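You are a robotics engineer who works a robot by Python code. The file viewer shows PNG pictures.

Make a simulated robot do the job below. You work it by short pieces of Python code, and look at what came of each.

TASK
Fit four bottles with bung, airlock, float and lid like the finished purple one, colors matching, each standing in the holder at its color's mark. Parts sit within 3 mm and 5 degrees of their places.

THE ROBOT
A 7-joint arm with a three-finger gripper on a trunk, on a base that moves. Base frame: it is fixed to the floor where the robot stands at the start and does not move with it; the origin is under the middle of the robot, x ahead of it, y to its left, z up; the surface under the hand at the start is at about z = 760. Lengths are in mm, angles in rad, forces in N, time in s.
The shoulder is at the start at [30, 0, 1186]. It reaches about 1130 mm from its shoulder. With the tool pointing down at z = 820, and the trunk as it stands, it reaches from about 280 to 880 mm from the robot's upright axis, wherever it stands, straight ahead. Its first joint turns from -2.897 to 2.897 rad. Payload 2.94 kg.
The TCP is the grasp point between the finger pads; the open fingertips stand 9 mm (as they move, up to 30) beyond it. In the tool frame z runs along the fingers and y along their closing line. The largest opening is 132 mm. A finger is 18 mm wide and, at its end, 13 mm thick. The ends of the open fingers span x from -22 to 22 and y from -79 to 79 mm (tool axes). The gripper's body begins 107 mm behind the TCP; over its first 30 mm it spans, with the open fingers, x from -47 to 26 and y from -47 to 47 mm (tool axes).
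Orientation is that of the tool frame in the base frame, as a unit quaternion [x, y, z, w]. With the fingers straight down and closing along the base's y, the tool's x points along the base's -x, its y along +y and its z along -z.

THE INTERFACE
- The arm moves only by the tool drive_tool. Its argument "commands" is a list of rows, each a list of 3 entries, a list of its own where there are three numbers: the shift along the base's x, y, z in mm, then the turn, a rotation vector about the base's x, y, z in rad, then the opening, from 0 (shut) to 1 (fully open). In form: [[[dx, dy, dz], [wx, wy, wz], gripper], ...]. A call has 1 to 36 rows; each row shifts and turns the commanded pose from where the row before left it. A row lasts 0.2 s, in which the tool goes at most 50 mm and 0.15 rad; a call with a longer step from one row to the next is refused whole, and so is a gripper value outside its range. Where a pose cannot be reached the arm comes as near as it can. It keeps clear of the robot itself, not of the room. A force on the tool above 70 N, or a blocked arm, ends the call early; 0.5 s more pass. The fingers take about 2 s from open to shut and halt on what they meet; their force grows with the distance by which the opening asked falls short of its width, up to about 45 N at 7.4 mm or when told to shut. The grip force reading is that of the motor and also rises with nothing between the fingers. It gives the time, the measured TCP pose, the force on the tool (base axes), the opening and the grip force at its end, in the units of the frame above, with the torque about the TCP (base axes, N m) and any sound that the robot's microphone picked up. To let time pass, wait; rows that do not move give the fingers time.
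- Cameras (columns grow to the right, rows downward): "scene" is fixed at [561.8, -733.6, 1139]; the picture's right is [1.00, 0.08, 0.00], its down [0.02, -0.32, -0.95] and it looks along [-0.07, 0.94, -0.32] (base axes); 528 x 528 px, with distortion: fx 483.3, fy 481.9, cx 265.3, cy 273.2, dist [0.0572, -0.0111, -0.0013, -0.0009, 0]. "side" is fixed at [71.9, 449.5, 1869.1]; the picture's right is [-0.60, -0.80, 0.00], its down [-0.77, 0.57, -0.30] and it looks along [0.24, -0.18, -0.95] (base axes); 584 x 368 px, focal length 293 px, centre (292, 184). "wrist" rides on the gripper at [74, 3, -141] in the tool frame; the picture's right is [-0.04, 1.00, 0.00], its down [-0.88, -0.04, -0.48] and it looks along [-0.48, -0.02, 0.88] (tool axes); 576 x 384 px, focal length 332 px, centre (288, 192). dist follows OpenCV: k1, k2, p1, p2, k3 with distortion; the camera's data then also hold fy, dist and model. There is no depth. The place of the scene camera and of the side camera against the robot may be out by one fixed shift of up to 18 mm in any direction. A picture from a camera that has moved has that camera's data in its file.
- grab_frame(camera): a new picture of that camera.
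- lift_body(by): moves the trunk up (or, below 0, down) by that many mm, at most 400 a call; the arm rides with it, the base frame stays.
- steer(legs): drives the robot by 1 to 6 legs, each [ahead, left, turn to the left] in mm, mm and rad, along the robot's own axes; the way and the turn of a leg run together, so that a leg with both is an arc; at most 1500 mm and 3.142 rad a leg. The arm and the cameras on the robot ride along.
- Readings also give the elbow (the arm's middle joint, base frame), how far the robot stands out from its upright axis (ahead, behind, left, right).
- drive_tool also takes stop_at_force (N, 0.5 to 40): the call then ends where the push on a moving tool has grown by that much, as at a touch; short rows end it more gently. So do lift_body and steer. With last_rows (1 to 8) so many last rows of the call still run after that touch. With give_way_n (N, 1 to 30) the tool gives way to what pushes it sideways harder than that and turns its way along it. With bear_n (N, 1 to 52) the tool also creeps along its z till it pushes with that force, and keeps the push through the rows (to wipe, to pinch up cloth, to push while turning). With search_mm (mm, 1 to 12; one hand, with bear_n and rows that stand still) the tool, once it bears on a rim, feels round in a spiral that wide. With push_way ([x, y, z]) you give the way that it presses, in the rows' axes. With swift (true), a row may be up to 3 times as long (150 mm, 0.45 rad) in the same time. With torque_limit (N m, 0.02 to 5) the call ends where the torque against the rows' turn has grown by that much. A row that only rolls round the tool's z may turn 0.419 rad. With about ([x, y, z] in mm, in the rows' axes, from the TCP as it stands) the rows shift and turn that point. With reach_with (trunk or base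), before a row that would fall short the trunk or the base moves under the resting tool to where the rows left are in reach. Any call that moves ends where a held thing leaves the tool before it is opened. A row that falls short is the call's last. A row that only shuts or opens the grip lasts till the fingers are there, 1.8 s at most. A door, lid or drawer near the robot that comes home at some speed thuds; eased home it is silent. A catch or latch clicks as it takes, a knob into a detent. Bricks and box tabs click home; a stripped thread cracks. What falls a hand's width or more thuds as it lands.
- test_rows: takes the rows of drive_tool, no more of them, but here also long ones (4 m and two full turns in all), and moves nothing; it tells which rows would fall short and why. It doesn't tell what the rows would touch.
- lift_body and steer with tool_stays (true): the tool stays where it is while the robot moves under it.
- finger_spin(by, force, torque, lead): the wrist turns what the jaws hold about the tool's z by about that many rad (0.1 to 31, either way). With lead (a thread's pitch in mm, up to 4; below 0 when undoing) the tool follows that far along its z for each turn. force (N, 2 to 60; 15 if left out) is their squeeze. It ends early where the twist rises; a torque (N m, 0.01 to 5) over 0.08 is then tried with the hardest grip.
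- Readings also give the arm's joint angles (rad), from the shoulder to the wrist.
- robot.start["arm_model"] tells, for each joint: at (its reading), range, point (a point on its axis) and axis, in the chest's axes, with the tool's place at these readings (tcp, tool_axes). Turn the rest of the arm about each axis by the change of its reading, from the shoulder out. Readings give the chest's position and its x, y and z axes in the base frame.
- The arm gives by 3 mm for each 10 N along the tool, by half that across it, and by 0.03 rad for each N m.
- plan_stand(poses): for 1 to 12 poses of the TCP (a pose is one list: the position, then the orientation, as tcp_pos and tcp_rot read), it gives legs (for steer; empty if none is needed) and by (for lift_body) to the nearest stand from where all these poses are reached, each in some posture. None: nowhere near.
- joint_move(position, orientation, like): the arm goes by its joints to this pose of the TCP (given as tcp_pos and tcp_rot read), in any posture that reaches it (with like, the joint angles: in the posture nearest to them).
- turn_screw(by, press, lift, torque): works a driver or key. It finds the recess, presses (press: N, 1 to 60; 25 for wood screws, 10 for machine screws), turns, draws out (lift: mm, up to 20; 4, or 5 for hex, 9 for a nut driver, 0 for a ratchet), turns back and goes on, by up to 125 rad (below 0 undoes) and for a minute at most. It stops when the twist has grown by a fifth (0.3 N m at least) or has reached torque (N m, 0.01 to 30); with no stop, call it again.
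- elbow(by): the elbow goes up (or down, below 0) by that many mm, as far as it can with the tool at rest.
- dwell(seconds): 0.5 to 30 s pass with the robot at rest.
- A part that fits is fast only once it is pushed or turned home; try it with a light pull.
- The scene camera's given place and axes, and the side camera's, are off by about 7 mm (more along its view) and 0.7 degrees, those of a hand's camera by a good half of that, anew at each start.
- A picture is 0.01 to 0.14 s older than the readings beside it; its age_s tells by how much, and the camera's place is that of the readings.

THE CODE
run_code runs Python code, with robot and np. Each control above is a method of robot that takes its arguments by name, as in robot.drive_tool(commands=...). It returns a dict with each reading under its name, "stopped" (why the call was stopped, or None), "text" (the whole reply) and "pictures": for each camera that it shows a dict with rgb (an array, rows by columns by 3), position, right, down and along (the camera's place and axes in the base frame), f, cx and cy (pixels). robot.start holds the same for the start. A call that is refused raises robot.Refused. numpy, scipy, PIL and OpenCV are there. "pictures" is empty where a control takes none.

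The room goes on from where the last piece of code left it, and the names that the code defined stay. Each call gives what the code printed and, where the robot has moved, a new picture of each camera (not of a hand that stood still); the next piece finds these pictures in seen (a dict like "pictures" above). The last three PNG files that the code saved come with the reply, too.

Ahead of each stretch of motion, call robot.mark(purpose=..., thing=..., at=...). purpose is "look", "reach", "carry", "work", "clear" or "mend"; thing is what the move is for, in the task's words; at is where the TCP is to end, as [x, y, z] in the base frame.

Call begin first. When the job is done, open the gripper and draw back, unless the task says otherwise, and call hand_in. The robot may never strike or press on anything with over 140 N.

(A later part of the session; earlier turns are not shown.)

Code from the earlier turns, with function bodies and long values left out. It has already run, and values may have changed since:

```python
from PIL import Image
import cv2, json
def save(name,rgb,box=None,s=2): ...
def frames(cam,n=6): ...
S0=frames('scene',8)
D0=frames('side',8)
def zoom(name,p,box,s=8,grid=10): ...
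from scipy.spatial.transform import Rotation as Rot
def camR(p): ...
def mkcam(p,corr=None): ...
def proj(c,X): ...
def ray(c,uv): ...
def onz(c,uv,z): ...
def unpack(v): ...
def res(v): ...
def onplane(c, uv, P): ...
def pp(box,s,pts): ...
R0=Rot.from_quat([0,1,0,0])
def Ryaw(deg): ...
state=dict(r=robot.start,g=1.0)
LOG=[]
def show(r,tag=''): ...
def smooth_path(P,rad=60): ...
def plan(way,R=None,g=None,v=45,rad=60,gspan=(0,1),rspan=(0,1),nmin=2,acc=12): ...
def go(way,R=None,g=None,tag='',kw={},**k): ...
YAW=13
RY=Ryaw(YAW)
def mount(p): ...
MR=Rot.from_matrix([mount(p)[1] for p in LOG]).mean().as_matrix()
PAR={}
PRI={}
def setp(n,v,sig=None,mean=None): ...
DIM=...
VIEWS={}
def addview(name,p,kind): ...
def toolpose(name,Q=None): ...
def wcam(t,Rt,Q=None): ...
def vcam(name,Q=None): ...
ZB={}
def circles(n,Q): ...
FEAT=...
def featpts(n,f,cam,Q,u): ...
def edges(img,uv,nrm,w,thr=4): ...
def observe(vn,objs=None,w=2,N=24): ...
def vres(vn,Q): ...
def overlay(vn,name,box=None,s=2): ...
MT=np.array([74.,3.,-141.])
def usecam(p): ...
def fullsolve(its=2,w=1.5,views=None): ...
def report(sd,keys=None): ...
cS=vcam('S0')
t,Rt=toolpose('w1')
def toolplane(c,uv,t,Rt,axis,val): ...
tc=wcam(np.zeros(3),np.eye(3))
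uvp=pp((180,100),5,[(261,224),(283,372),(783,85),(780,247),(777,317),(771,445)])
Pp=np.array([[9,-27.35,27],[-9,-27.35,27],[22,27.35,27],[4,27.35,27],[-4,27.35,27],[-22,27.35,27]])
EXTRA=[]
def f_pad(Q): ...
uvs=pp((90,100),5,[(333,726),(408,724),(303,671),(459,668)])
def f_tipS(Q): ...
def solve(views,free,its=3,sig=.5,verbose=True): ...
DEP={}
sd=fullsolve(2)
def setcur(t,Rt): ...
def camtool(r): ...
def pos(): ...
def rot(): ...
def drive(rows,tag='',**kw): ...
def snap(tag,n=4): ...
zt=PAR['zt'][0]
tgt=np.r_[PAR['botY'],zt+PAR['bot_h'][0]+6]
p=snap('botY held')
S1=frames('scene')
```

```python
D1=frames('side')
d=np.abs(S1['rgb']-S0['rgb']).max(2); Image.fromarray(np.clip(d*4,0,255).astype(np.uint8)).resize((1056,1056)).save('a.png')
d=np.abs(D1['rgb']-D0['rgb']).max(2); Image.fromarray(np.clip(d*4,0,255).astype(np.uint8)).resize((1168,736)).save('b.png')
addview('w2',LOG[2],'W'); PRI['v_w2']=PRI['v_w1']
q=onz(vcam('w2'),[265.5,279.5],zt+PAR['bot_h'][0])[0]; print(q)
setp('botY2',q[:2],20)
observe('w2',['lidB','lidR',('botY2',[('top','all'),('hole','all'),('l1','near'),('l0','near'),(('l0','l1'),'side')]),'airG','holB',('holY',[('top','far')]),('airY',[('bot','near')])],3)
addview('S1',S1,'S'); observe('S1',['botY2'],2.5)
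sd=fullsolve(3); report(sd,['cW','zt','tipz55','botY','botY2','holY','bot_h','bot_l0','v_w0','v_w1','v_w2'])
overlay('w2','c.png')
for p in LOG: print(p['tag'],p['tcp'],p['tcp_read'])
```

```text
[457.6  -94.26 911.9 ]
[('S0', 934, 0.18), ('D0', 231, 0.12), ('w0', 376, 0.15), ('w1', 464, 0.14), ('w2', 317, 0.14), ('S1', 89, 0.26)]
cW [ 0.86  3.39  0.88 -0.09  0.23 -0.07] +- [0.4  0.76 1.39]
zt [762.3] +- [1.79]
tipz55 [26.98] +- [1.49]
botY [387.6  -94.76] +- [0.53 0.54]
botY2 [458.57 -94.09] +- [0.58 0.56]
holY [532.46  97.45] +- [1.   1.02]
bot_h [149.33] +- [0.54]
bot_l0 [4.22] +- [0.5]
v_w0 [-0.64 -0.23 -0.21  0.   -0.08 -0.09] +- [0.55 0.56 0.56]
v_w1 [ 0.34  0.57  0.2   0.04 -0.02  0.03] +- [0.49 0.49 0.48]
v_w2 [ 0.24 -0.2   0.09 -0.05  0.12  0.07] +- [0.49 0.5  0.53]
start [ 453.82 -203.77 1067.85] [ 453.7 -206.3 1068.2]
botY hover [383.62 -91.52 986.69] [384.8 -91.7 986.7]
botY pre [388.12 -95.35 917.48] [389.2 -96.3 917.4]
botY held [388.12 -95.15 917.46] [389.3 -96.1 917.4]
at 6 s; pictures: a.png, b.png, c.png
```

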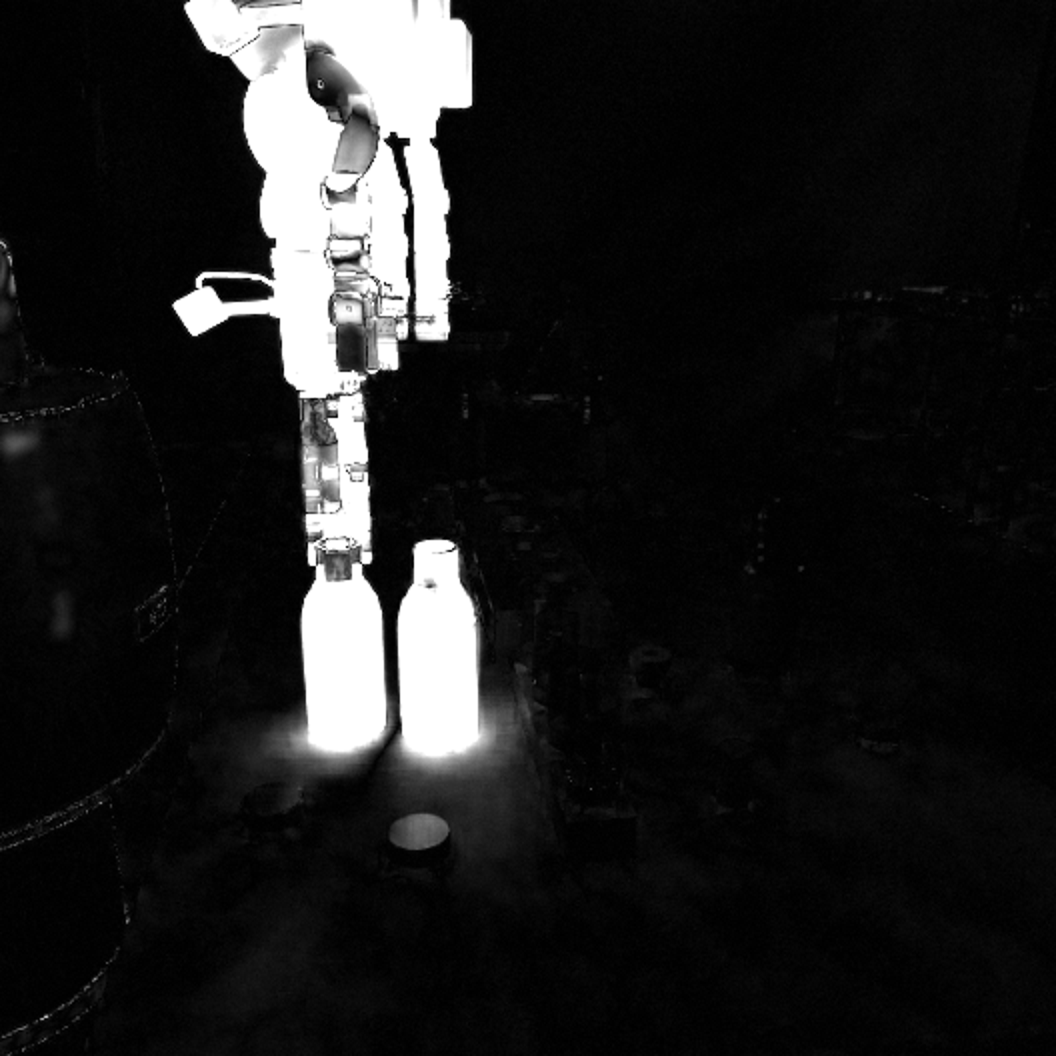

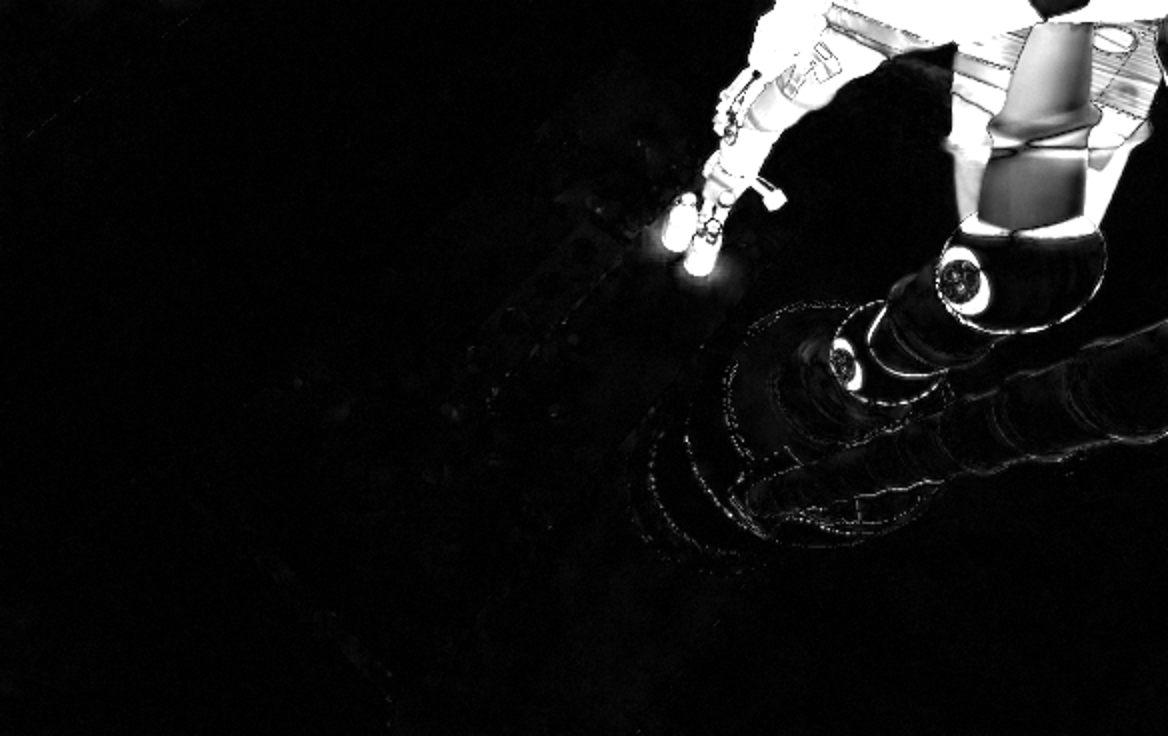

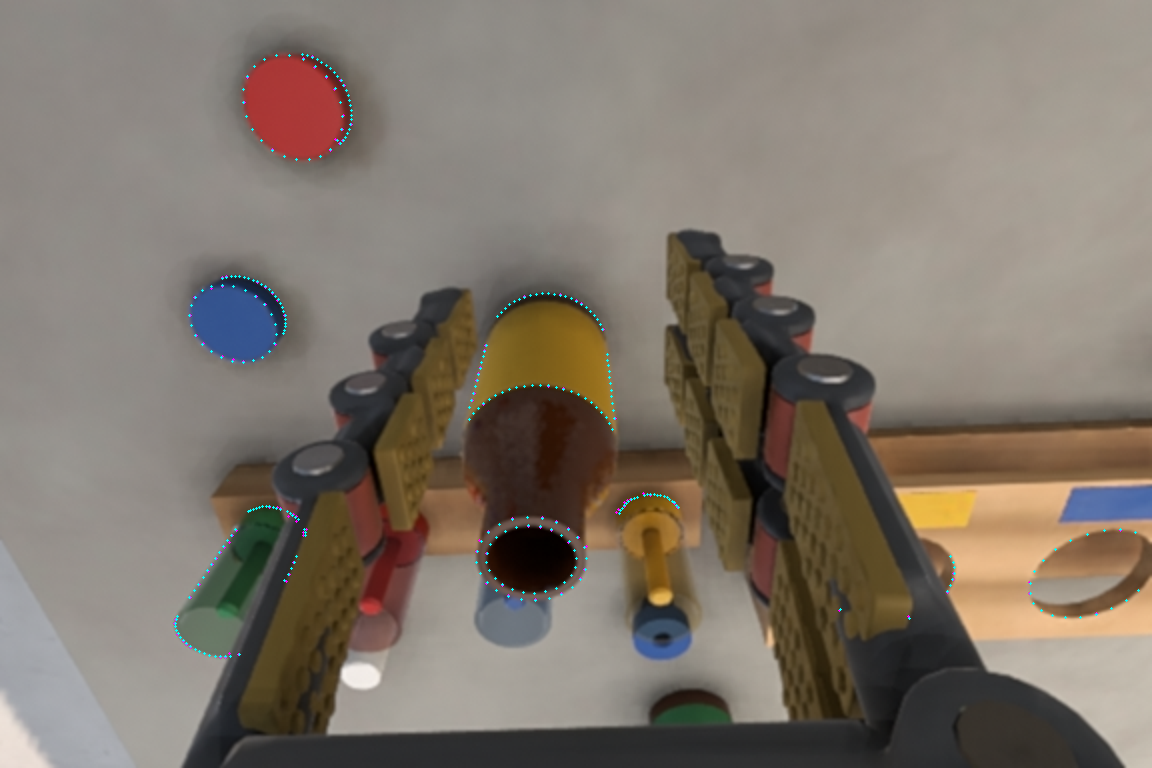

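```python
def drive(rows,tag='',**kw):
    r=robot.drive_tool(commands=[[list(map(float,a)),list(map(float,b)),float(g)] for a,b,g in rows],**kw)
    state['r']=r; state['g']=rows[-1][2]; show(r,tag); t,R=camtool(robot.grab_frame(camera='wrist')); setcur(t,R)
    print('    cam-derived',t,np.degrees((R*R0.inv()).as_rotvec()))
    std=('t:','tcp_','ft_force','wrist_torque','opening:','gripper_force','joint','elbow','trunk','robot x','stands out','chest','at ')
    for l in r['text'].splitlines():
        if not l.startswith(std): print('   >>',l)
    return r
Z3=np.zeros(3)
setcur(*toolpose('w2')); state['t']+=[0,.2,0]
zt=PAR['zt'][0]; tgt=np.r_[PAR['botY2'],zt+PAR['bot_h'][0]+6]
ex=np.array([np.cos(np.radians(YAW)),np.sin(np.radians(YAW)),0]); ey=np.array([-ex[1],ex[0],0])
robot.mark(purpose='mend',thing='yellow bottle',at=list(tgt))
state['g']=54/132
rows=[(Z3,Z3,54/132)]+plan([tgt-ex*56,tgt],RY,None,v=16,acc=4,rad=10)
r=drive(rows,'regrip')
p=snap('botY pre2')
def addw(p,objs,w=3,mask=None):
    vn='w%d'%[i for i,q in enumerate(LOG) if q is p][0]; v=addview(vn,p,'W'); PRI['v_'+vn]=(np.zeros(6),np.array([.7]*3+[.002]*3)); v['mask']=mask; observe(vn,objs,w); return vn
def intool(vn,P):
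    t,Rt=toolpose(vn); return (np.array(P)-t)@Rt
vn=addw(p,['lidB',('botY2',[('top','all'),('hole','all'),('l1','near')]),'holB',('airG',[('top','far')])],3)
for i in range(2): solve([vn],['v_'+vn]); observe(vn,None,1.5)
print(PAR['v_'+vn],intool(vn,np.r_[PAR['botY2'],zt+PAR['bot_h'][0]]))
overlay(vn,'a.png')
```

```text
regrip t 9.5 pos [459.  -95.2 916. ] rot(deg) [ 0.11  0.11 13.1 ] F [ 0.4  0.3 -0.3] T [-0.01  0.01 -0.01] open 53.9 gf 0.0 stop None
    cam-derived [458.3  -95.2  917.06] [ 0.05  0.11 12.98]
[('w4', 145, 0.13)]
[('w4', 150, 0.13)]
[-0.4   0.95  0.05  0.    0.    0.  ] [-0.72 -0.    5.48]
at 9 s; pictures: scene, wrist, side, a.png
```

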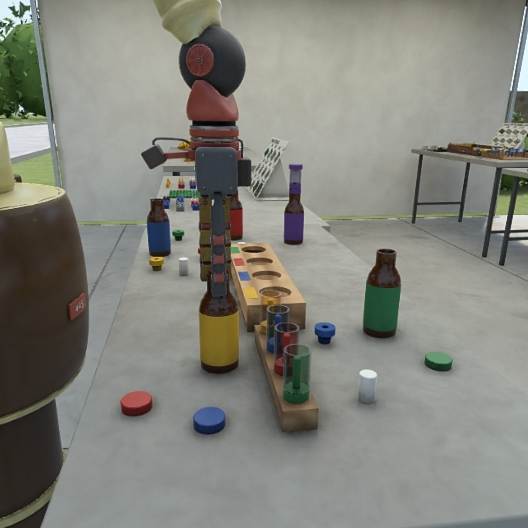

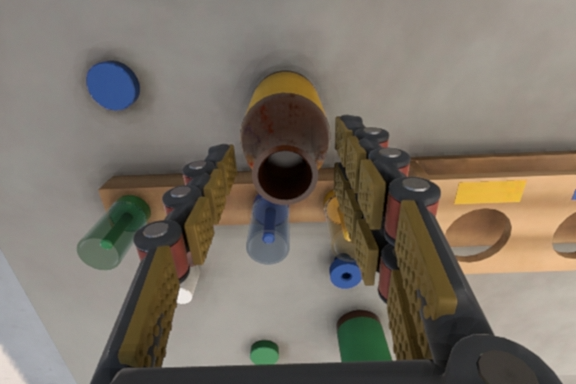

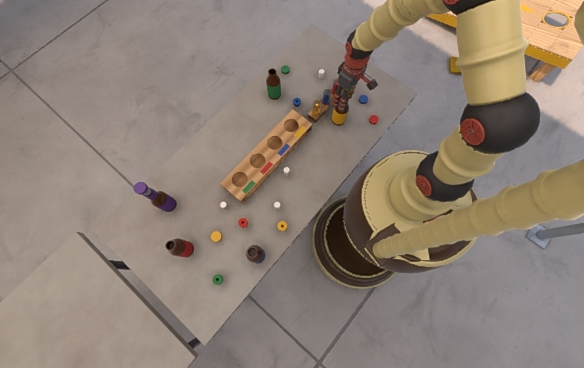

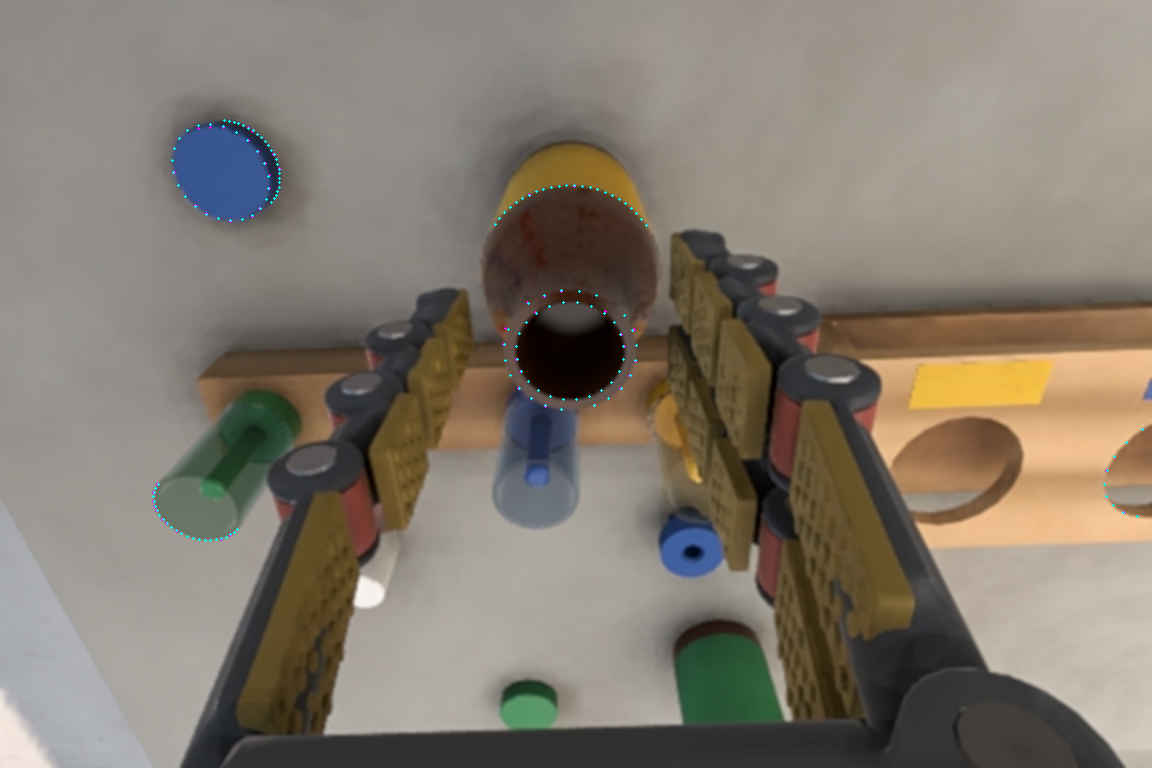

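```python
setcur(*toolpose(vn))
robot.mark(purpose='reach',thing='yellow bottle',at=list(pos()))
r=drive([(Z3,Z3,25/132)],'close')
p=snap('botY held2')
t0=pos()
if r['opening']>27.5:
    hz=zt+PAR['hol_h'][0]
    tgt=np.r_[PAR['holY'],t0[2]+PAR['hol_h'][0]+15]
    robot.mark(purpose='carry',thing='yellow bottle',at=list(tgt))
    r=go([t0+[0,0,115],np.r_[tgt[:2],t0[2]+115],tgt],RY,None,rad=[45,40],v=40,acc=9)
    p=snap('botY over hole'); S2=frames('scene')
    zoom('a.png',LOG[-2],(160,40,420,260),4,20);zoom('b.png',p,(160,20,420,240),4,20); zoom('c.png',S2,(210,130,340,340),5)
```

```text
close t 11.3 pos [458.8 -95.2 917.5] rot(deg) [-0.46  0.11 13.09] F [-1.7  0.   0.6] T [ 0.01 -0.04  0.02] open 32.0 gf 35.8 stop None
    cam-derived [459.71 -94.86 917.32] [-0.42  0.19 13.08]
   >> mean force: [0.0, 0.34, 0.11]
 t 14.4 pos [532.5  99.1 984. ] rot(deg) [ 0.   -0.11 12.63] F [-0.7  1.  -2.5] T [ 0.01 -0.03  0.06] open 31.6 gf 35.3 stop None
    cam-derived [531.36  99.16 983.44] [ 0.01 -0.11 12.51]
at 14 s; pictures: scene, wrist, side, a.png, b.png, c.png
```

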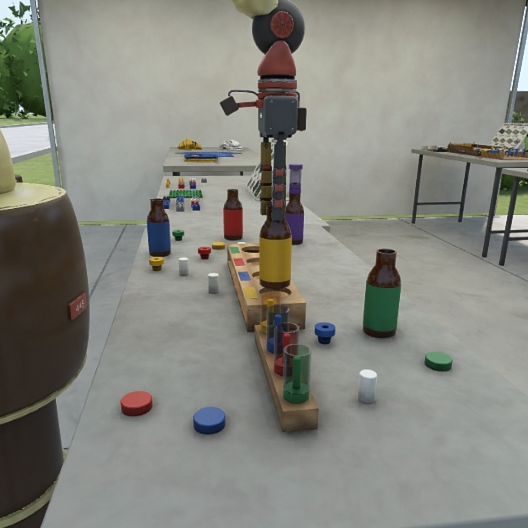

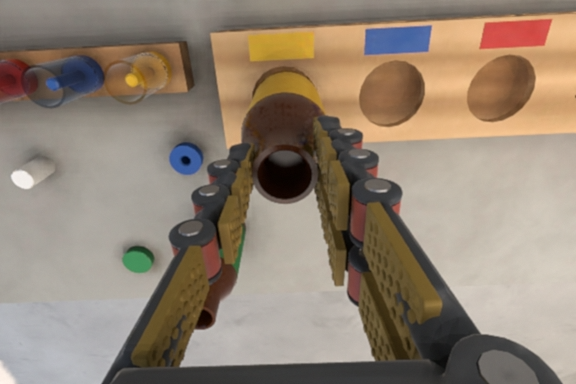

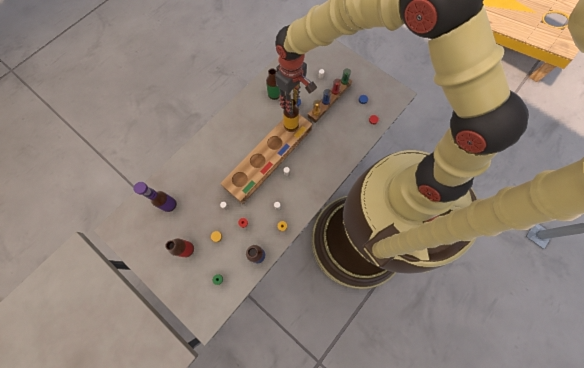

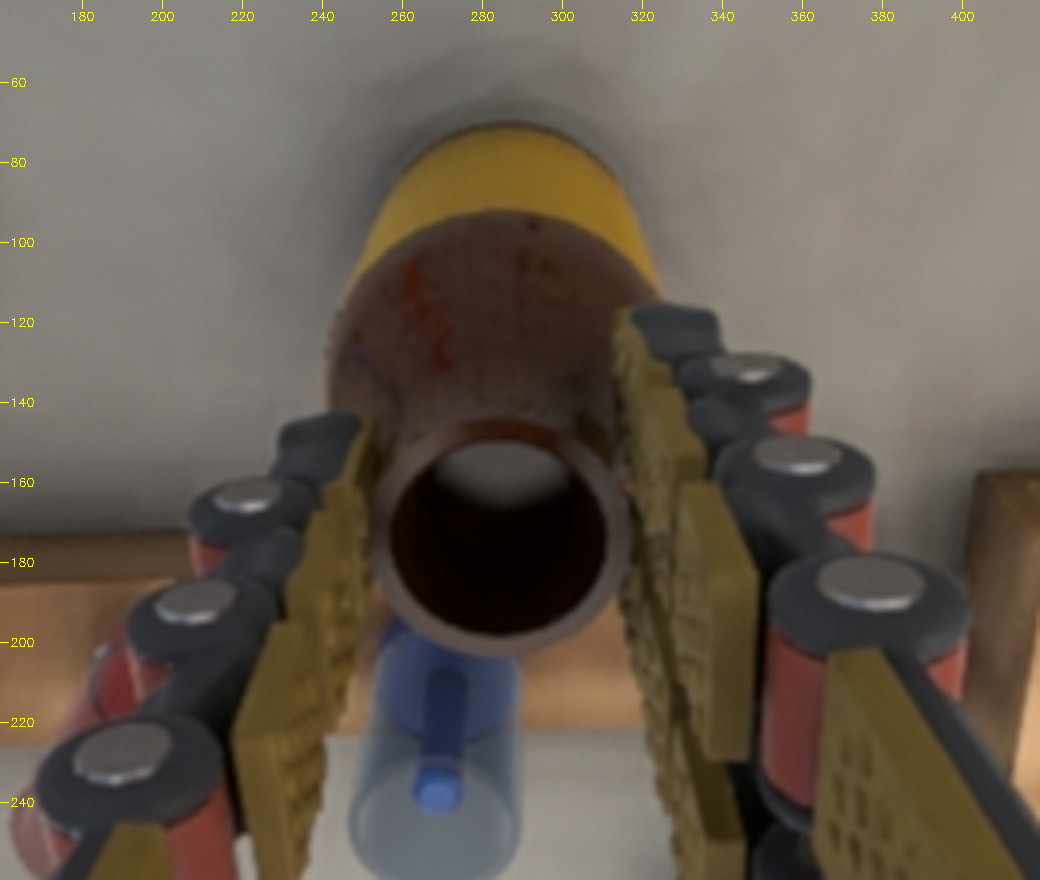

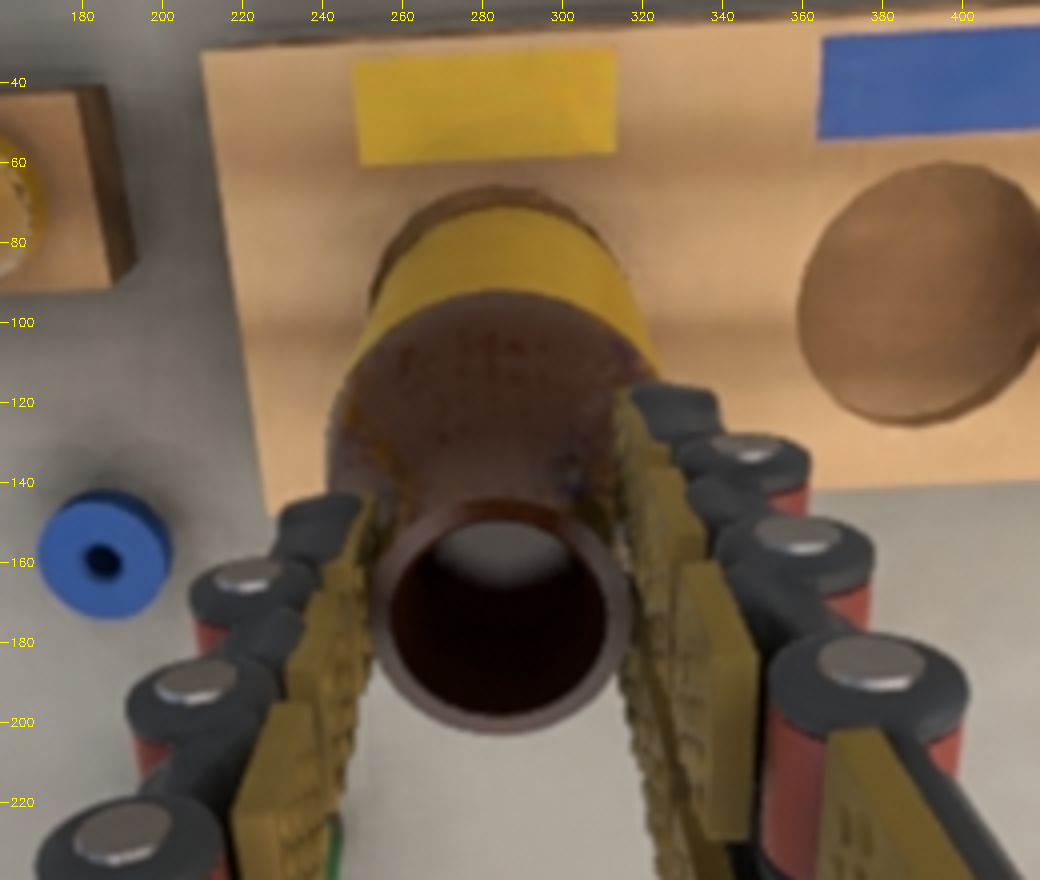

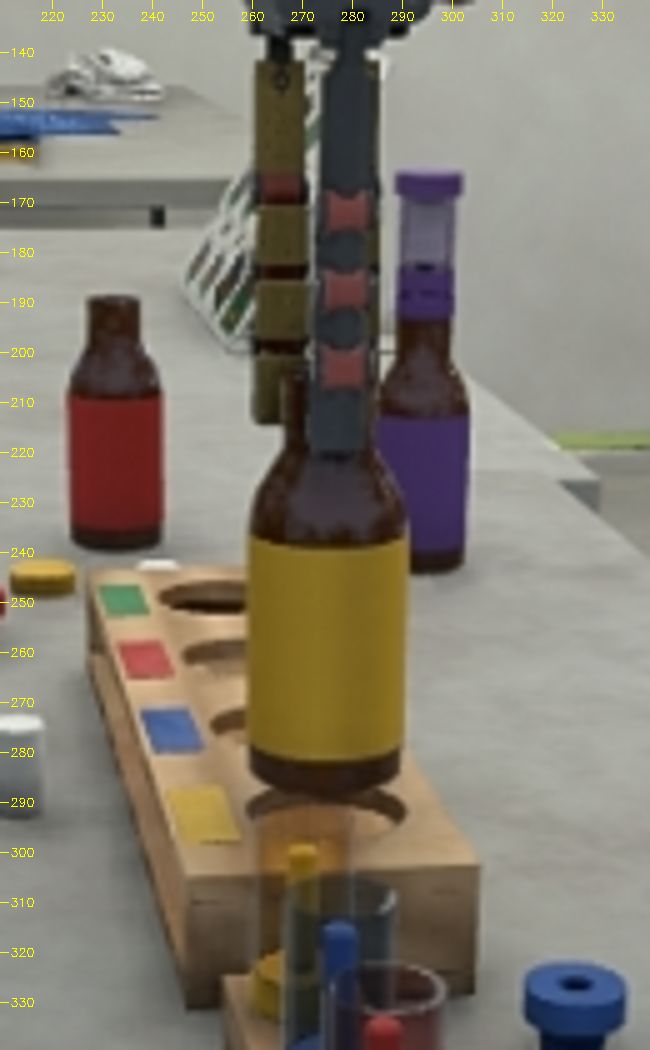

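```python
def tipz(o): return 30-21*(max(o-5,0)/127)**2.1
def fmask(o,grow=1.0):
    m=np.zeros((384,576),np.uint8); tc=wcam(np.zeros(3),np.eye(3)); h=o/2; tz=tipz(o)
    def hull(P): cv2.fillConvexPoly(m,cv2.convexHull(np.round(proj(tc,np.array(P,float))).astype(np.int32)),1)
    for sgn,xs in((-1,(-9,9)),(1,(4,22)),(1,(-22,-4))):
        x0,x1=xs[0]-grow,xs[1]+grow
        hull([(x,sgn*y,z) for x in(x0,x1) for y in(h-grow*.5,h+15) for z in(tz+grow,tz-25)])
        hull([(x,sgn*y,z) for x in(x0-1,x1+1) for y in(h-grow*.5,h+24) for z in(tz-20,tz-85)])
        hull([(x,sgn*y,z) for x in(x0-1,x1+1) for y,z in((h-2,tz-80),(h+24,tz-80),(16,-107),(42,-107))])
    m[360:]=1; m[332:,440:]=1
    return m.astype(bool)
_featpts=featpts
def featpts(n,f,cam,Q,u):
    if len(Q[n])==2: return _featpts(n,f,cam,Q,u)
    o=Q[n][:3]; Rm=Rot.from_rotvec(Q[n][3:]).as_matrix()   # o is the centre of the top face
    Q2=dict(Q); Q2[n]=np.zeros(2); ztop=circles(n,Q2)['top'][1]
    c2=dict(t=(cam['t']-o)@Rm+[0,0,ztop]); P,T=_featpts(n,f,c2,Q2,u)
    return (P-[0,0,ztop])@Rm.T+o,T@Rm.T
def axispt(n,d):  # point d below the top, on the axis
    return PAR[n][:3]+Rot.from_rotvec(PAR[n][3:]).apply([0,0,-d])
p=LOG[-1]; t=pos()
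setp('botYh',np.r_[t+[0.7,0,-5.5],0,0,0],[3,3,3,.02,.02,.001])
vn=addw(p,[('botYh',[('top','all'),('hole','all'),('l1','near'),('l0','near'),(('l0','l1'),'side')]),'holB','holR',('holY',[('top','near')]),'bunB','lidG','floD','airY','airB'],3,fmask(p['open']))
addview('S2',S2,'S'); observe('S2',[('botYh',[('l1','near'),(('l0','l1'),'side')])],2)
for i in range(3):
    solve([vn,'S2'],['v_'+vn,'botYh']); observe(vn,None,2); observe('S2',None,1.5)
sd=fullsolve(2); report(sd,['cW','zt','tipz55','holY','holB','holR','hol_r','hol_h','bot_r','bot_h','bot_l0','botYh']+[k for k in PAR if k[:2]=='v_'])
print('bottom',axispt('botYh',PAR['bot_h'][0]),'in tool',intool(vn,PAR['botYh'][:3]))
overlay(vn,'a.png'); overlay('S2','b.png',(210,130,340,340),5)
Image.fromarray((p['rgb']*(1-.4*fmask(p['open'])[...,None])).astype(np.uint8)).save('c.png')
```

```text
[('w6', 433, 0.33), ('S2', 48, 0.14)]
[('w6', 428, 0.23), ('S2', 46, 0.11)]
[('w6', 428, 0.24), ('S2', 47, 0.1)]
[('w1', 465, 0.14), ('w2', 319, 0.14), ('S1', 89, 0.25), ('w4', 150, 0.12), ('w6', 416, 0.17), ('S2', 47, 0.09)]
cW [ 0.96  3.5   0.44 -0.08  0.19 -0.02] +- [0.34 0.68 1.23]
zt [762.13] +- [1.47]
tipz55 [26.9] +- [1.35]
holY [533.37  97.58] +- [0.6 0.6]
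holB [511.04 194.69] +- [0.73 0.77]
holR [488.79 291.56] +- [0.9  1.01]
hol_r [30.02] +- [0.1]
hol_h [51.46] +- [0.26]
bot_r [28.92] +- [0.08]
bot_h [149.58] +- [0.38]
bot_l0 [4.31] +- [0.47]
botYh [531.74  98.79 977.     0.49  -0.23   0.  ] +- [0.59 0.58 1.36]
v_w0 [-0.43 -0.62  0.17  0.   -0.08 -0.11] +- [0.48 0.49 0.46]
v_w1 [ 0.57  0.48  0.3   0.06 -0.03 -0.01] +- [0.38 0.39 0.37]
v_w2 [ 0.37 -0.31  0.04 -0.04  0.07  0.03] +- [0.39 0.39 0.38]
v_w4 [-0.11  0.71  0.05  0.07  0.04  0.05] +- [0.36 0.36 0.37]
v_w6 [-0.33 -0.26 -0.32 -0.09  0.01  0.03] +- [0.53 0.54 0.39]
bottom [532.35 100.08 827.43] in tool [-0.66 -0.26  6.12]
at 14 s; pictures: a.png, b.png, c.png
```

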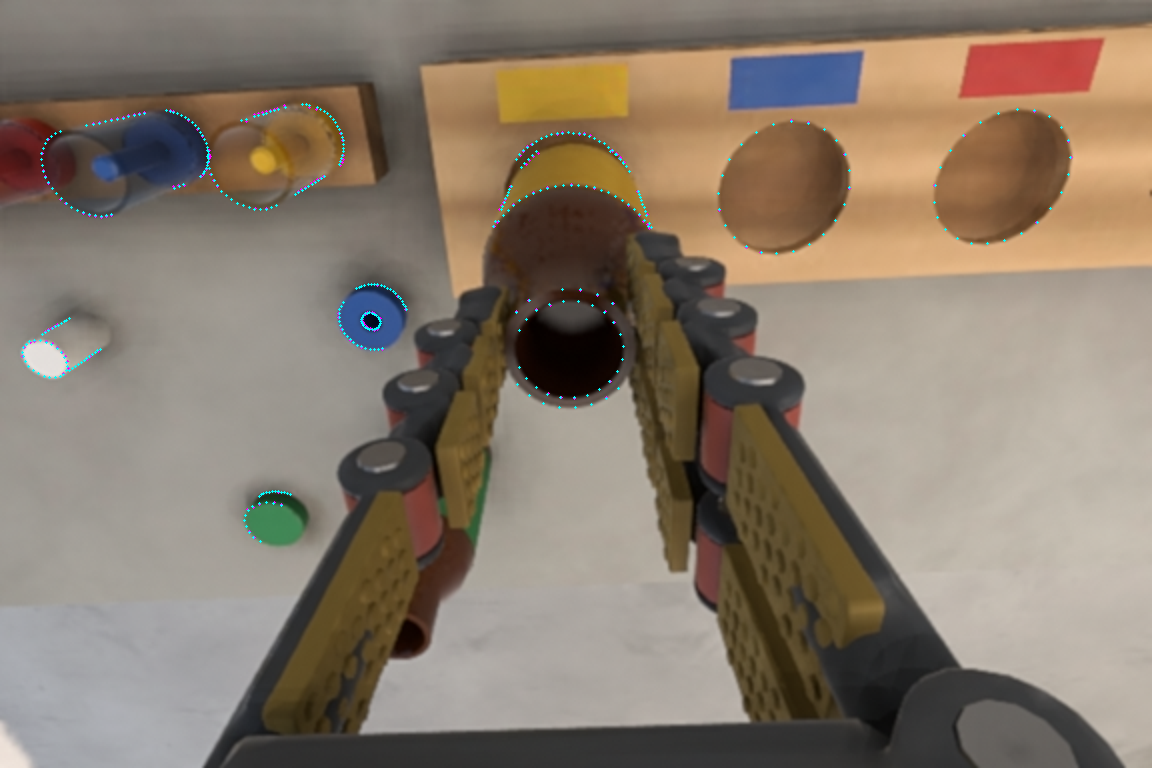

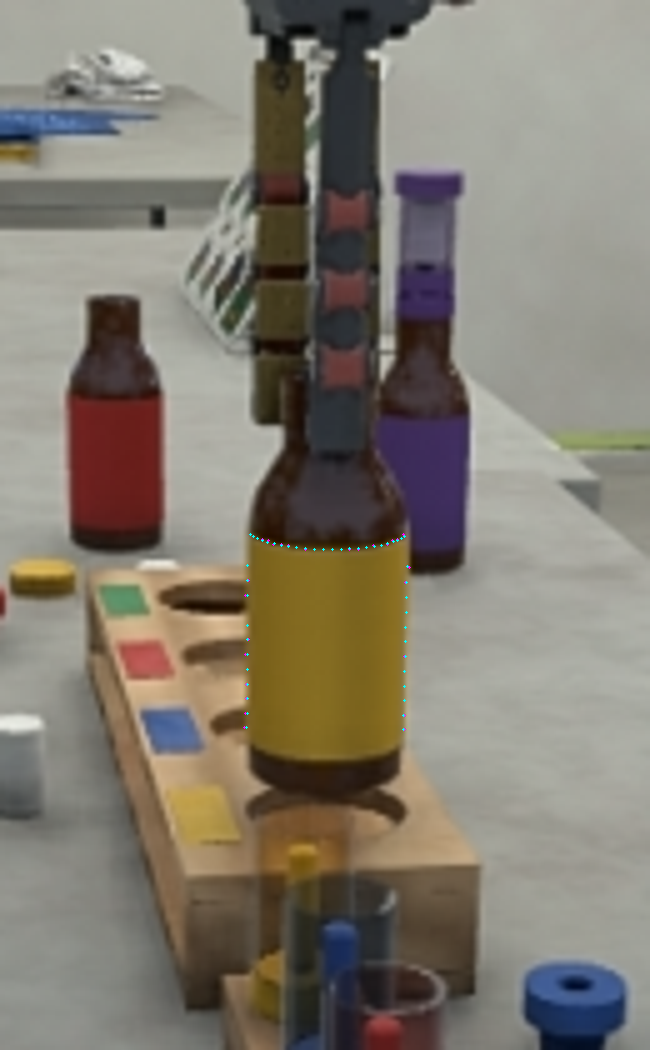

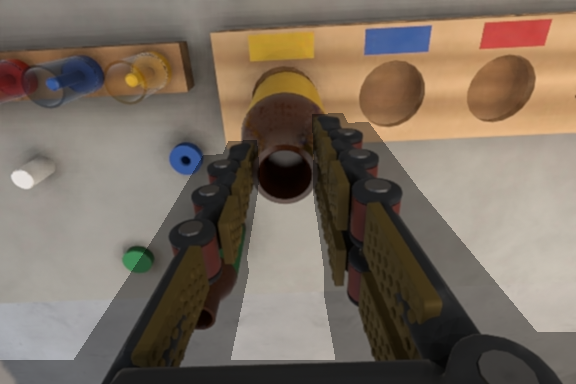

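```python
def align_rows(n,vn,target_xy,dz,steps,ref=0,tiltgain=1.0,n_align=1):
    # rows that bring the held thing's axis upright over target_xy while going down by dz
    t,Rt=toolpose(vn); w=-PAR[n][3:].copy()*tiltgain; w[2]=0
    P=axispt(n,ref); P2=t+Rot.from_rotvec(w).apply(P-t)
    d=np.r_[np.array(target_xy)[:2]-P2[:2],0]; print('shift',d,'turn',np.degrees(w))
    steps=np.array(steps,float); steps=steps/steps.sum()*dz
    return [((d/n_align if i<n_align else Z3)+[0,0,-s],(w/n_align if i<n_align else Z3),state['g']) for i,s in enumerate(steps)]
setcur(*toolpose(vn))
robot.mark(purpose='carry',thing='yellow bottle',at=[533.4,97.6,926])
rows=align_rows('botYh',vn,PAR['holY'],65,[2,3,4]+[5]*8+[4,3,3,2,2,2])
r=drive(rows,'lower',stop_at_force=6)
p=snap('botY down'); S3=frames('scene'); zoom('c.png',S3,(210,160,340,370),5)
```

```text
shift [ 1.65 -1.16  0.  ] turn [-0.49  0.23  0.  ]
lower t 18.0 pos [533.   96.6 928. ] rot(deg) [-0.23  0.   12.63] F [-1.   0.5 -2.1] T [0.02 0.01 0.06] open 31.6 gf 35.0 stop stopped in row 16: the force on the tool changed by as much as was asked; the commanded pose now lies on the row's line, as far along as the tool got
    cam-derived [533.07  96.65 927.8 ] [-0.38  0.21 12.54]
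   >> stopped in row 16: the force on the tool changed by as much as was asked; the commanded pose now lies on the row's line, as far along as the tool got
at 18 s; pictures: scene, wrist, side, c.png
```

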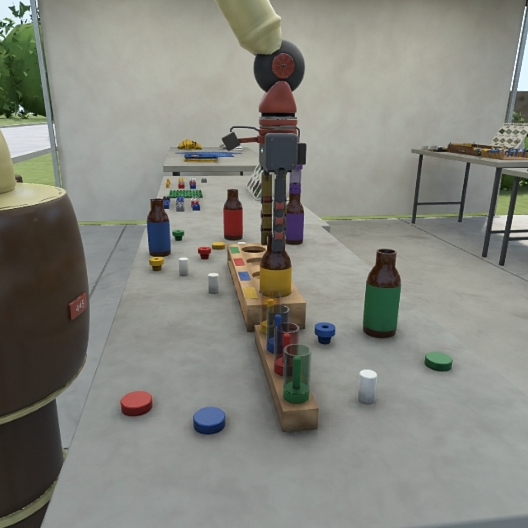

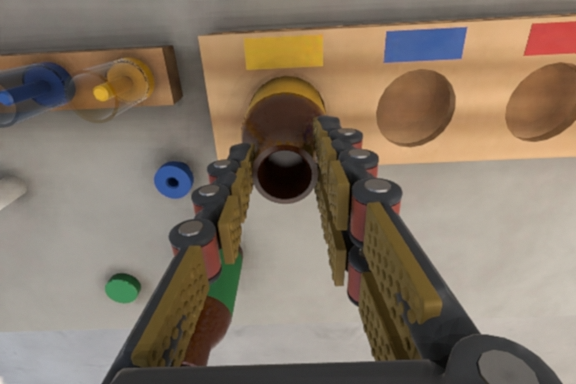

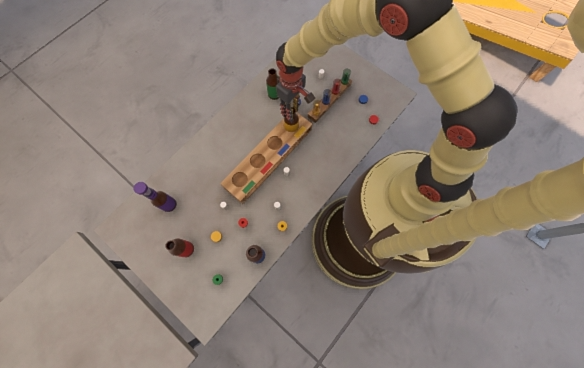

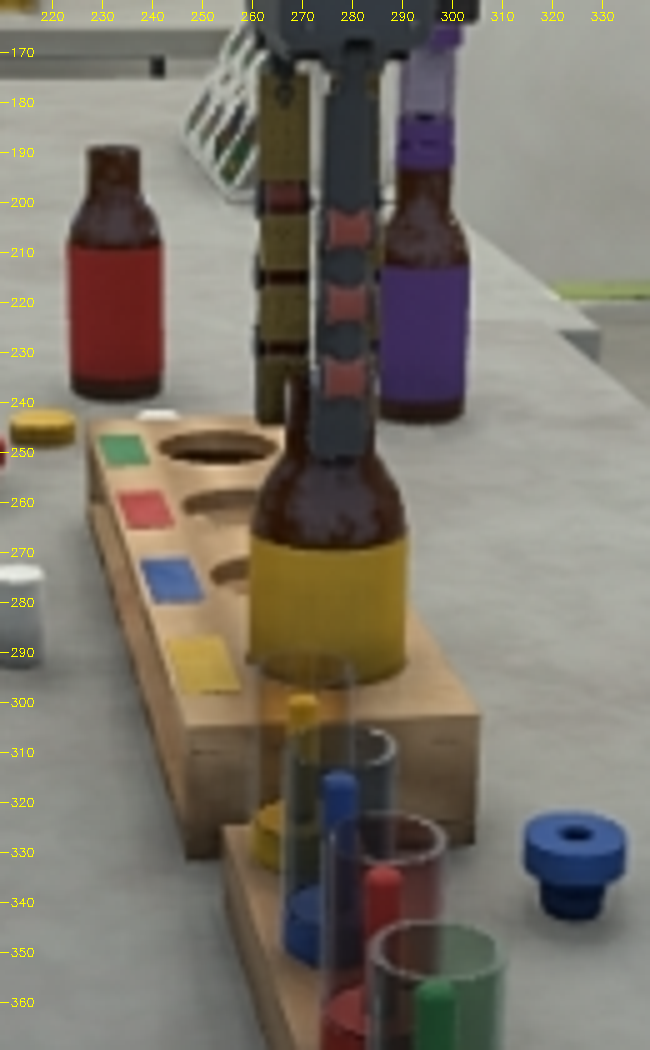

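```python
setp('hol_f',10,1); DIM['hol_f']=10
WORLD={'botG','botR','botB','bunG','bunR','bunY','bunB','lidY','lidR','lidB','lidG','floA','floB','floC','floD','holG','holR','holB','holY','airG','airR','airB','airY'}
def solids(n):
    Q=PAR
    if n[:3]=='hol': return []
    C=circles(n,Q); c=Q[n][:2]; zt_=C['top'][1]; dz=Q[n][2]-zt_ if len(Q[n])==6 else 0; zt_+=dz
    if n[:3]=='bot': return [(c,16.5,zt_-30,zt_),(c,23,zt_-45,zt_-30),(c,29,zt_-150,zt_-42)]
    if n[:3]=='bun': return [(c,17.2,zt_-12,zt_),(c,11,zt_-28,zt_-12)]
    return [(c,C['top'][0],C['bot'][1]+dz,zt_)]
def occluded(cam,P,n,world):
    occ=np.zeros(len(P),bool); s=np.linspace(0,1,120)[1:]
    d=cam['t']-P; d=d/np.linalg.norm(d,axis=1)[:,None]
    Xs=P[:,None,:]+d[:,None,:]*(2+s*330)[None,:,None]
    for m in world:
        if m==n: continue
        for c,rr,z0_,z1_ in solids(m):
            occ|=((np.hypot(Xs[...,0]-c[0],Xs[...,1]-c[1])<rr+1)&(Xs[...,2]>z0_)&(Xs[...,2]<z1_+.5)).any(1)
    if n[:3]!='hol':
        hc=(PAR['holY']+PAR['holG'])/2; a=(Xs[...,:2]-hc)@ex[:2]; b=(Xs[...,:2]-hc)@ey[:2]
        occ|=((a>-62)&(a<44)&(np.abs(b)<211)&(Xs[...,2]<PAR['zt'][0]+PAR['hol_h'][0])).any(1)
    return occ
def observe(vn,objs=None,w=2,N=24):
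    v=VIEWS[vn]; cam=vcam(vn)
    if objs is not None: v['objs']=objs
    v['obs']={}
    for o in v['objs']:
        n,fs=(o,FEAT[o[:3]]) if isinstance(o,str) else o
        for f in fs:
            u=(np.arange(N)+.5)/N; P,T=featpts(n,f,cam,PAR,u)
            if ((P-cam['t'])@cam['R'][:,2]).min()<20: continue
            uv=proj(cam,P); tt=proj(cam,P+T*.1)-uv
            tt/=np.linalg.norm(tt,axis=1)[:,None]; nr=np.c_[tt[:,1],-tt[:,0]]
            e,ok=edges(v['img'],uv,nr,w)
            if v.get('mask') is not None:
                H,W=v['mask'].shape; ok&=~v['mask'][np.clip(uv[:,1].astype(int),0,H-1),np.clip(uv[:,0].astype(int),0,W-1)]
            if v.get('world') and ok.any(): ok&=~occluded(cam,P,n,v['world'])
            if ok.sum()>=4: v['obs'][(n,f)]=(u[ok],e[ok],nr[ok])
FEAT['bot']=[('top','far'),('hole','all'),('l1','near')]
FSET={}
def look(tag,focus=(),held=None,w=4,img='a.png'):
    p=snap(tag); vn='w%d'%(len(LOG)-1); v=addview(vn,p,'W'); PRI['v_'+vn]=(np.zeros(6),np.array([.6]*3+[.0016]*3)); v['mask']=fmask(p['open'])
    v['world']=set(WORLD)|({held} if held else set())
    v['objs']=[(n,FSET.get(n,FEAT[n[:3]])) for n in sorted(v['world'])]
    observe(vn,None,w); seen_={n for n,_ in v['obs']}; v['objs']=[o for o in v['objs'] if o[0] in seen_ or o[0] in focus or o[0]==held]
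    free=['v_'+vn]+list(focus)+([held] if held else [])
    for ww in(w*.7,2,1.5):
        solve([vn],free,2,verbose=False); observe(vn,None,ww)
    solve([vn],free,2)
    for n in list(focus)+([held] if held else []): print('  ',n,PAR[n][:3],np.degrees(PAR[n][3:5]),quality(vn,n))
    print('   view corr',PAR['v_'+vn][:3],np.degrees(PAR['v_'+vn][3:]))
    setcur(*toolpose(vn)); overlay(vn,img); state['vn']=vn; return vn
def quality(vn,n):
    cam=vcam(vn); r=[((proj(cam,featpts(m,f,cam,PAR,u)[0])-e)*nr).sum(1) for (m,f),(u,e,nr) in VIEWS[vn]['obs'].items() if m==n]
    if not r: return (0,9.)
    r=np.concatenate(r); return (int((np.abs(r)<.6).sum()),round(float(np.median(np.abs(r))),2))
def refine(its=1):
    for i in range(its):
        sd=solve(list(VIEWS),list(PAR),2,verbose=False)
    if 'vn' in state: setcur(*toolpose(state['vn']))
    return sd
def placed(old,new,xy,zb,dep):
    WORLD.discard(old); WORLD.add(new); setp(new,xy,2.0); ZB[new]=zb; DEP[new]=dep
placed('botY2','botY3',PAR['holY'],lambda Q:Q['hol_f'][0],['hol_f'])
def release(o,thing):
    robot.mark(purpose='clear',thing=thing,at=list(pos()+[0,0,45])); return drive([(Z3,Z3,o/132)],'open')
release(52,'yellow bottle')
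zt=PAR['zt'][0]; tgt=np.r_[PAR['botG'],962]; t0=pos()
robot.mark(purpose='reach',thing='green bottle',at=list(tgt))
r=go([np.r_[t0[:2],985],np.r_[tgt[:2],985],tgt],RY,None,rad=[25,20],v=40,acc=10)
vn=look('botG hover',['botG'])
```

```text
open t 19.0 pos [532.9  96.9 928.1] rot(deg) [-0.46  0.11 12.52] F [ 0.2 -0.1 -0.7] T [-0.02 -0.02  0.  ] open 52.4 gf 0.0 stop None
    cam-derived [533.02  96.92 927.85] [-0.45  0.25 12.49]
   >> mean force: [-0.21, -0.13, 0.14]
 t 21.6 pos [722.6  51.6 960.9] rot(deg) [ 0.11  0.11 13.21] F [ 0.1 -0.1 -0.4] T [-0.03 -0.02 -0.01] open 52.4 gf 0.0 stop None
    cam-derived [722.09  52.19 961.36] [ 0.02  0.11 13.04]
[('w8', 118, 0.12)]
   botG [721.67  50.06] [] (62, 0.13)
   view corr [-0.47 -0.2   0.13] [-0.03  0.02 -0.03]
at 22 s; pictures: scene, wrist, side, a.png
```

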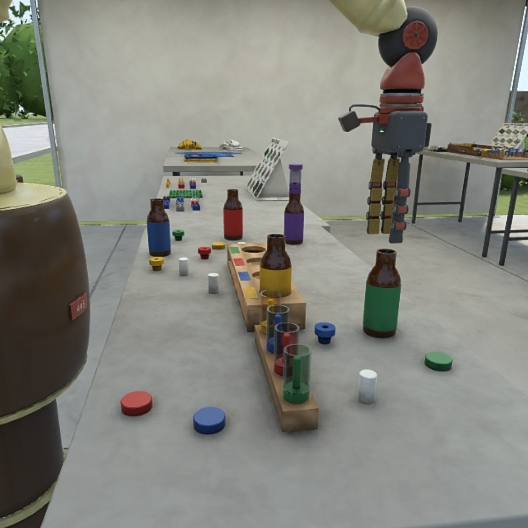

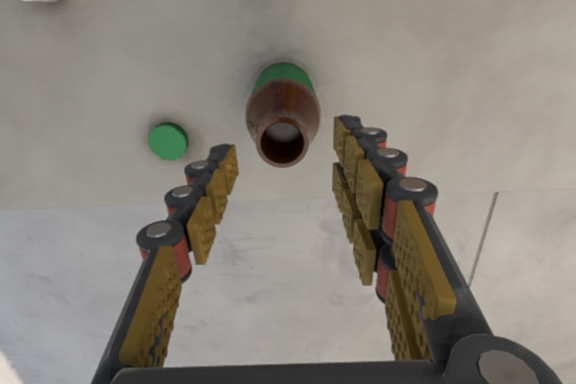

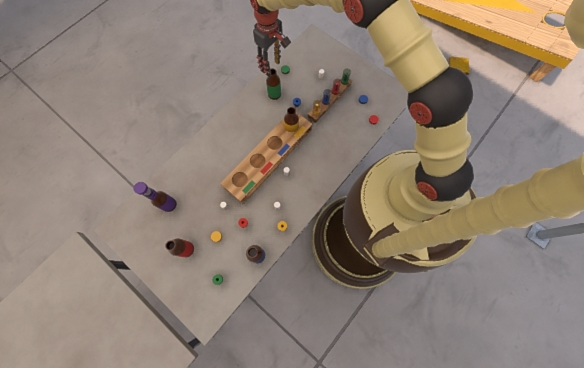

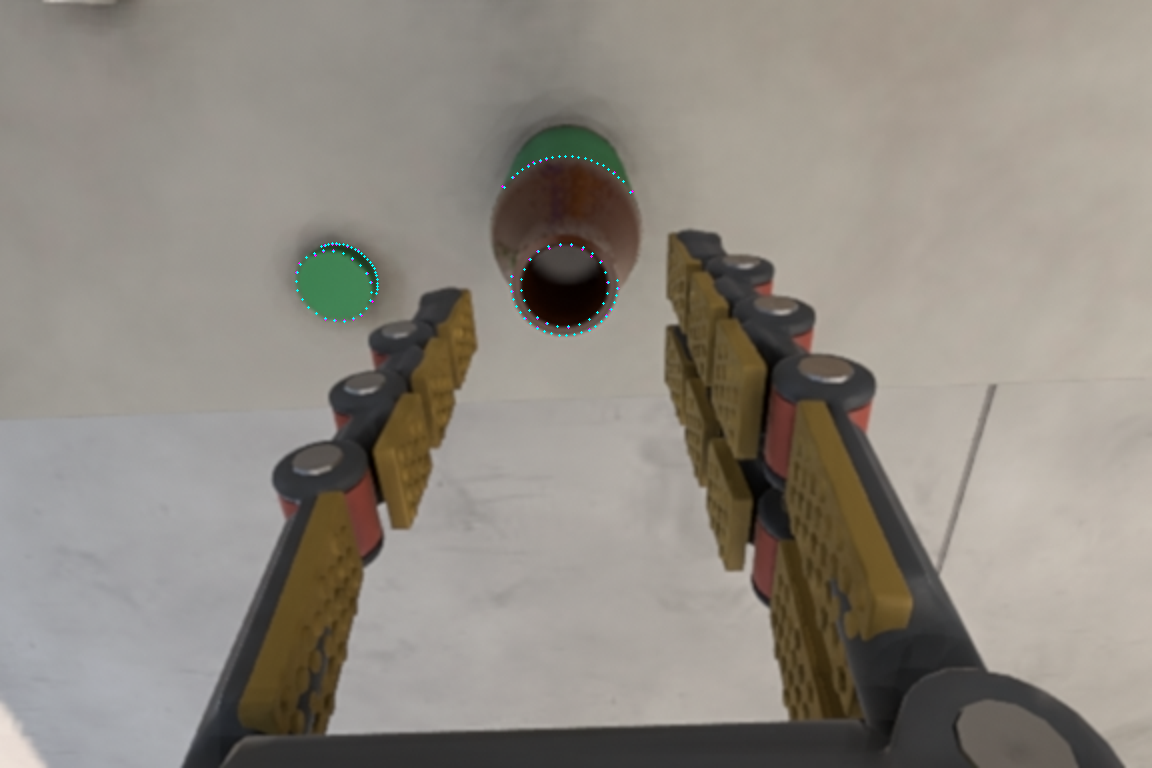

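```python
def pick(n,thing,z,close,wmin,opening=None,tol=2.0):
    tgt=np.r_[PAR[n][:2],z]; robot.mark(purpose='reach',thing=thing,at=list(tgt)); t0=pos()
    go([np.r_[tgt[:2],max(t0[2]-14,z+3)],tgt],RY,None if opening is None else opening/132,v=20,acc=7,rad=8,rspan=(0,.6),gspan=(0,.3))
    vn=look(n+' pre',[n],w=3,img='b.png'); q=quality(vn,n); e=intool(vn,np.r_[PAR[n][:2],z]); print('   in tool',e)
    if q[0]<20 or q[1]>.4 or np.abs(e[:2]).max()>tol: print('NOT closing'); return False
    r=drive([(Z3,Z3,close/132)],'close'); return r['opening']>wmin
def heldinit(n,old,ztop_in_tool):
    WORLD.discard(old); setp(n,np.r_[pos()+[0,0,-ztop_in_tool],0,0,0],[3,3,2,.02,.02,.001])
def carry_bottle(c,thing,way,zc):
    tgt=np.r_[PAR['hol'+c],984]; robot.mark(purpose='carry',thing=thing,at=list(tgt)); t0=pos()
    go([np.r_[t0[:2],zc]]+[np.r_[w,zc] for w in way]+[np.r_[tgt[:2],zc],tgt],RY,None,rad=[45]+[80]*len(way)+[25],v=42,acc=9)
    n='bot'+c+'h'; heldinit(n,'bot'+c,6); FSET[n]=[('top','all'),('hole','all'),('l1','near'),('l0','near'),(('l0','l1'),'side')]
    vn=look(n,['hol'+c],n,w=4)
    sd=refine(); print('hole',PAR['hol'+c],'top',PAR[n][:3],np.degrees(PAR[n][3:]),'bottom',axispt(n,150))
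    return vn
refine()
if pick('botG','green bottle',917.7,25,28):
    vn=carry_bottle('G','green bottle',[],1000)
```

```text
t 23.1 pos [721.8  49.4 917.6] rot(deg) [ 0.11  0.11 13.21] F [ 0.1 -0.2 -0.4] T [ 0.    0.   -0.01] open 52.4 gf 0.0 stop None
    cam-derived [721.15  49.34 917.21] [ 0.03 -0.   13.12]
[('w9', 112, 0.13)]
   botG [721.64  50.15] [] (67, 0.13)
   view corr [0.37 0.11 0.02] [-0.02 -0.05  0.02]
   in tool [-0.28  0.66 -0.47]
close t 25.4 pos [722.7  49.  916.9] rot(deg) [ 0.    0.   13.21] F [ 0.   0.8 -0.2] T [-0.05  0.02  0.03] open 32.1 gf 43.4 stop None
    cam-derived [721.39  48.42 916.43] [ 0.04 -0.1  13.05]
   >> mean force: [-0.2, -0.08, -0.01]
 t 29.3 pos [467.4 387.6 985.2] rot(deg) [ 0.23  0.   13.09] F [ 0.1  0.2 -3.8] T [ 0.01 -0.01 -0.02] open 32.1 gf 43.4 stop None
    cam-derived [466.38 387.71 985.2 ] [ 0.14  0.01 13.12]
[('w10', 219, 0.19)]
   holG [465.97 389.33] [] (8, 0.22)
   botGh [465.78 388.12 980.65] [ 0.36 -0.2 ] (80, 0.16)
   view corr [-0.44  0.02 -0.15] [-0.05 -0.01  0.05]
hole [466.29 389.34] top [466.11 387.9  980.22] [ 0.43 -0.22 -0.  ] bottom [466.69 389.02 830.23]
at 29 s; pictures: scene, wrist, side, b.png, a.png
```

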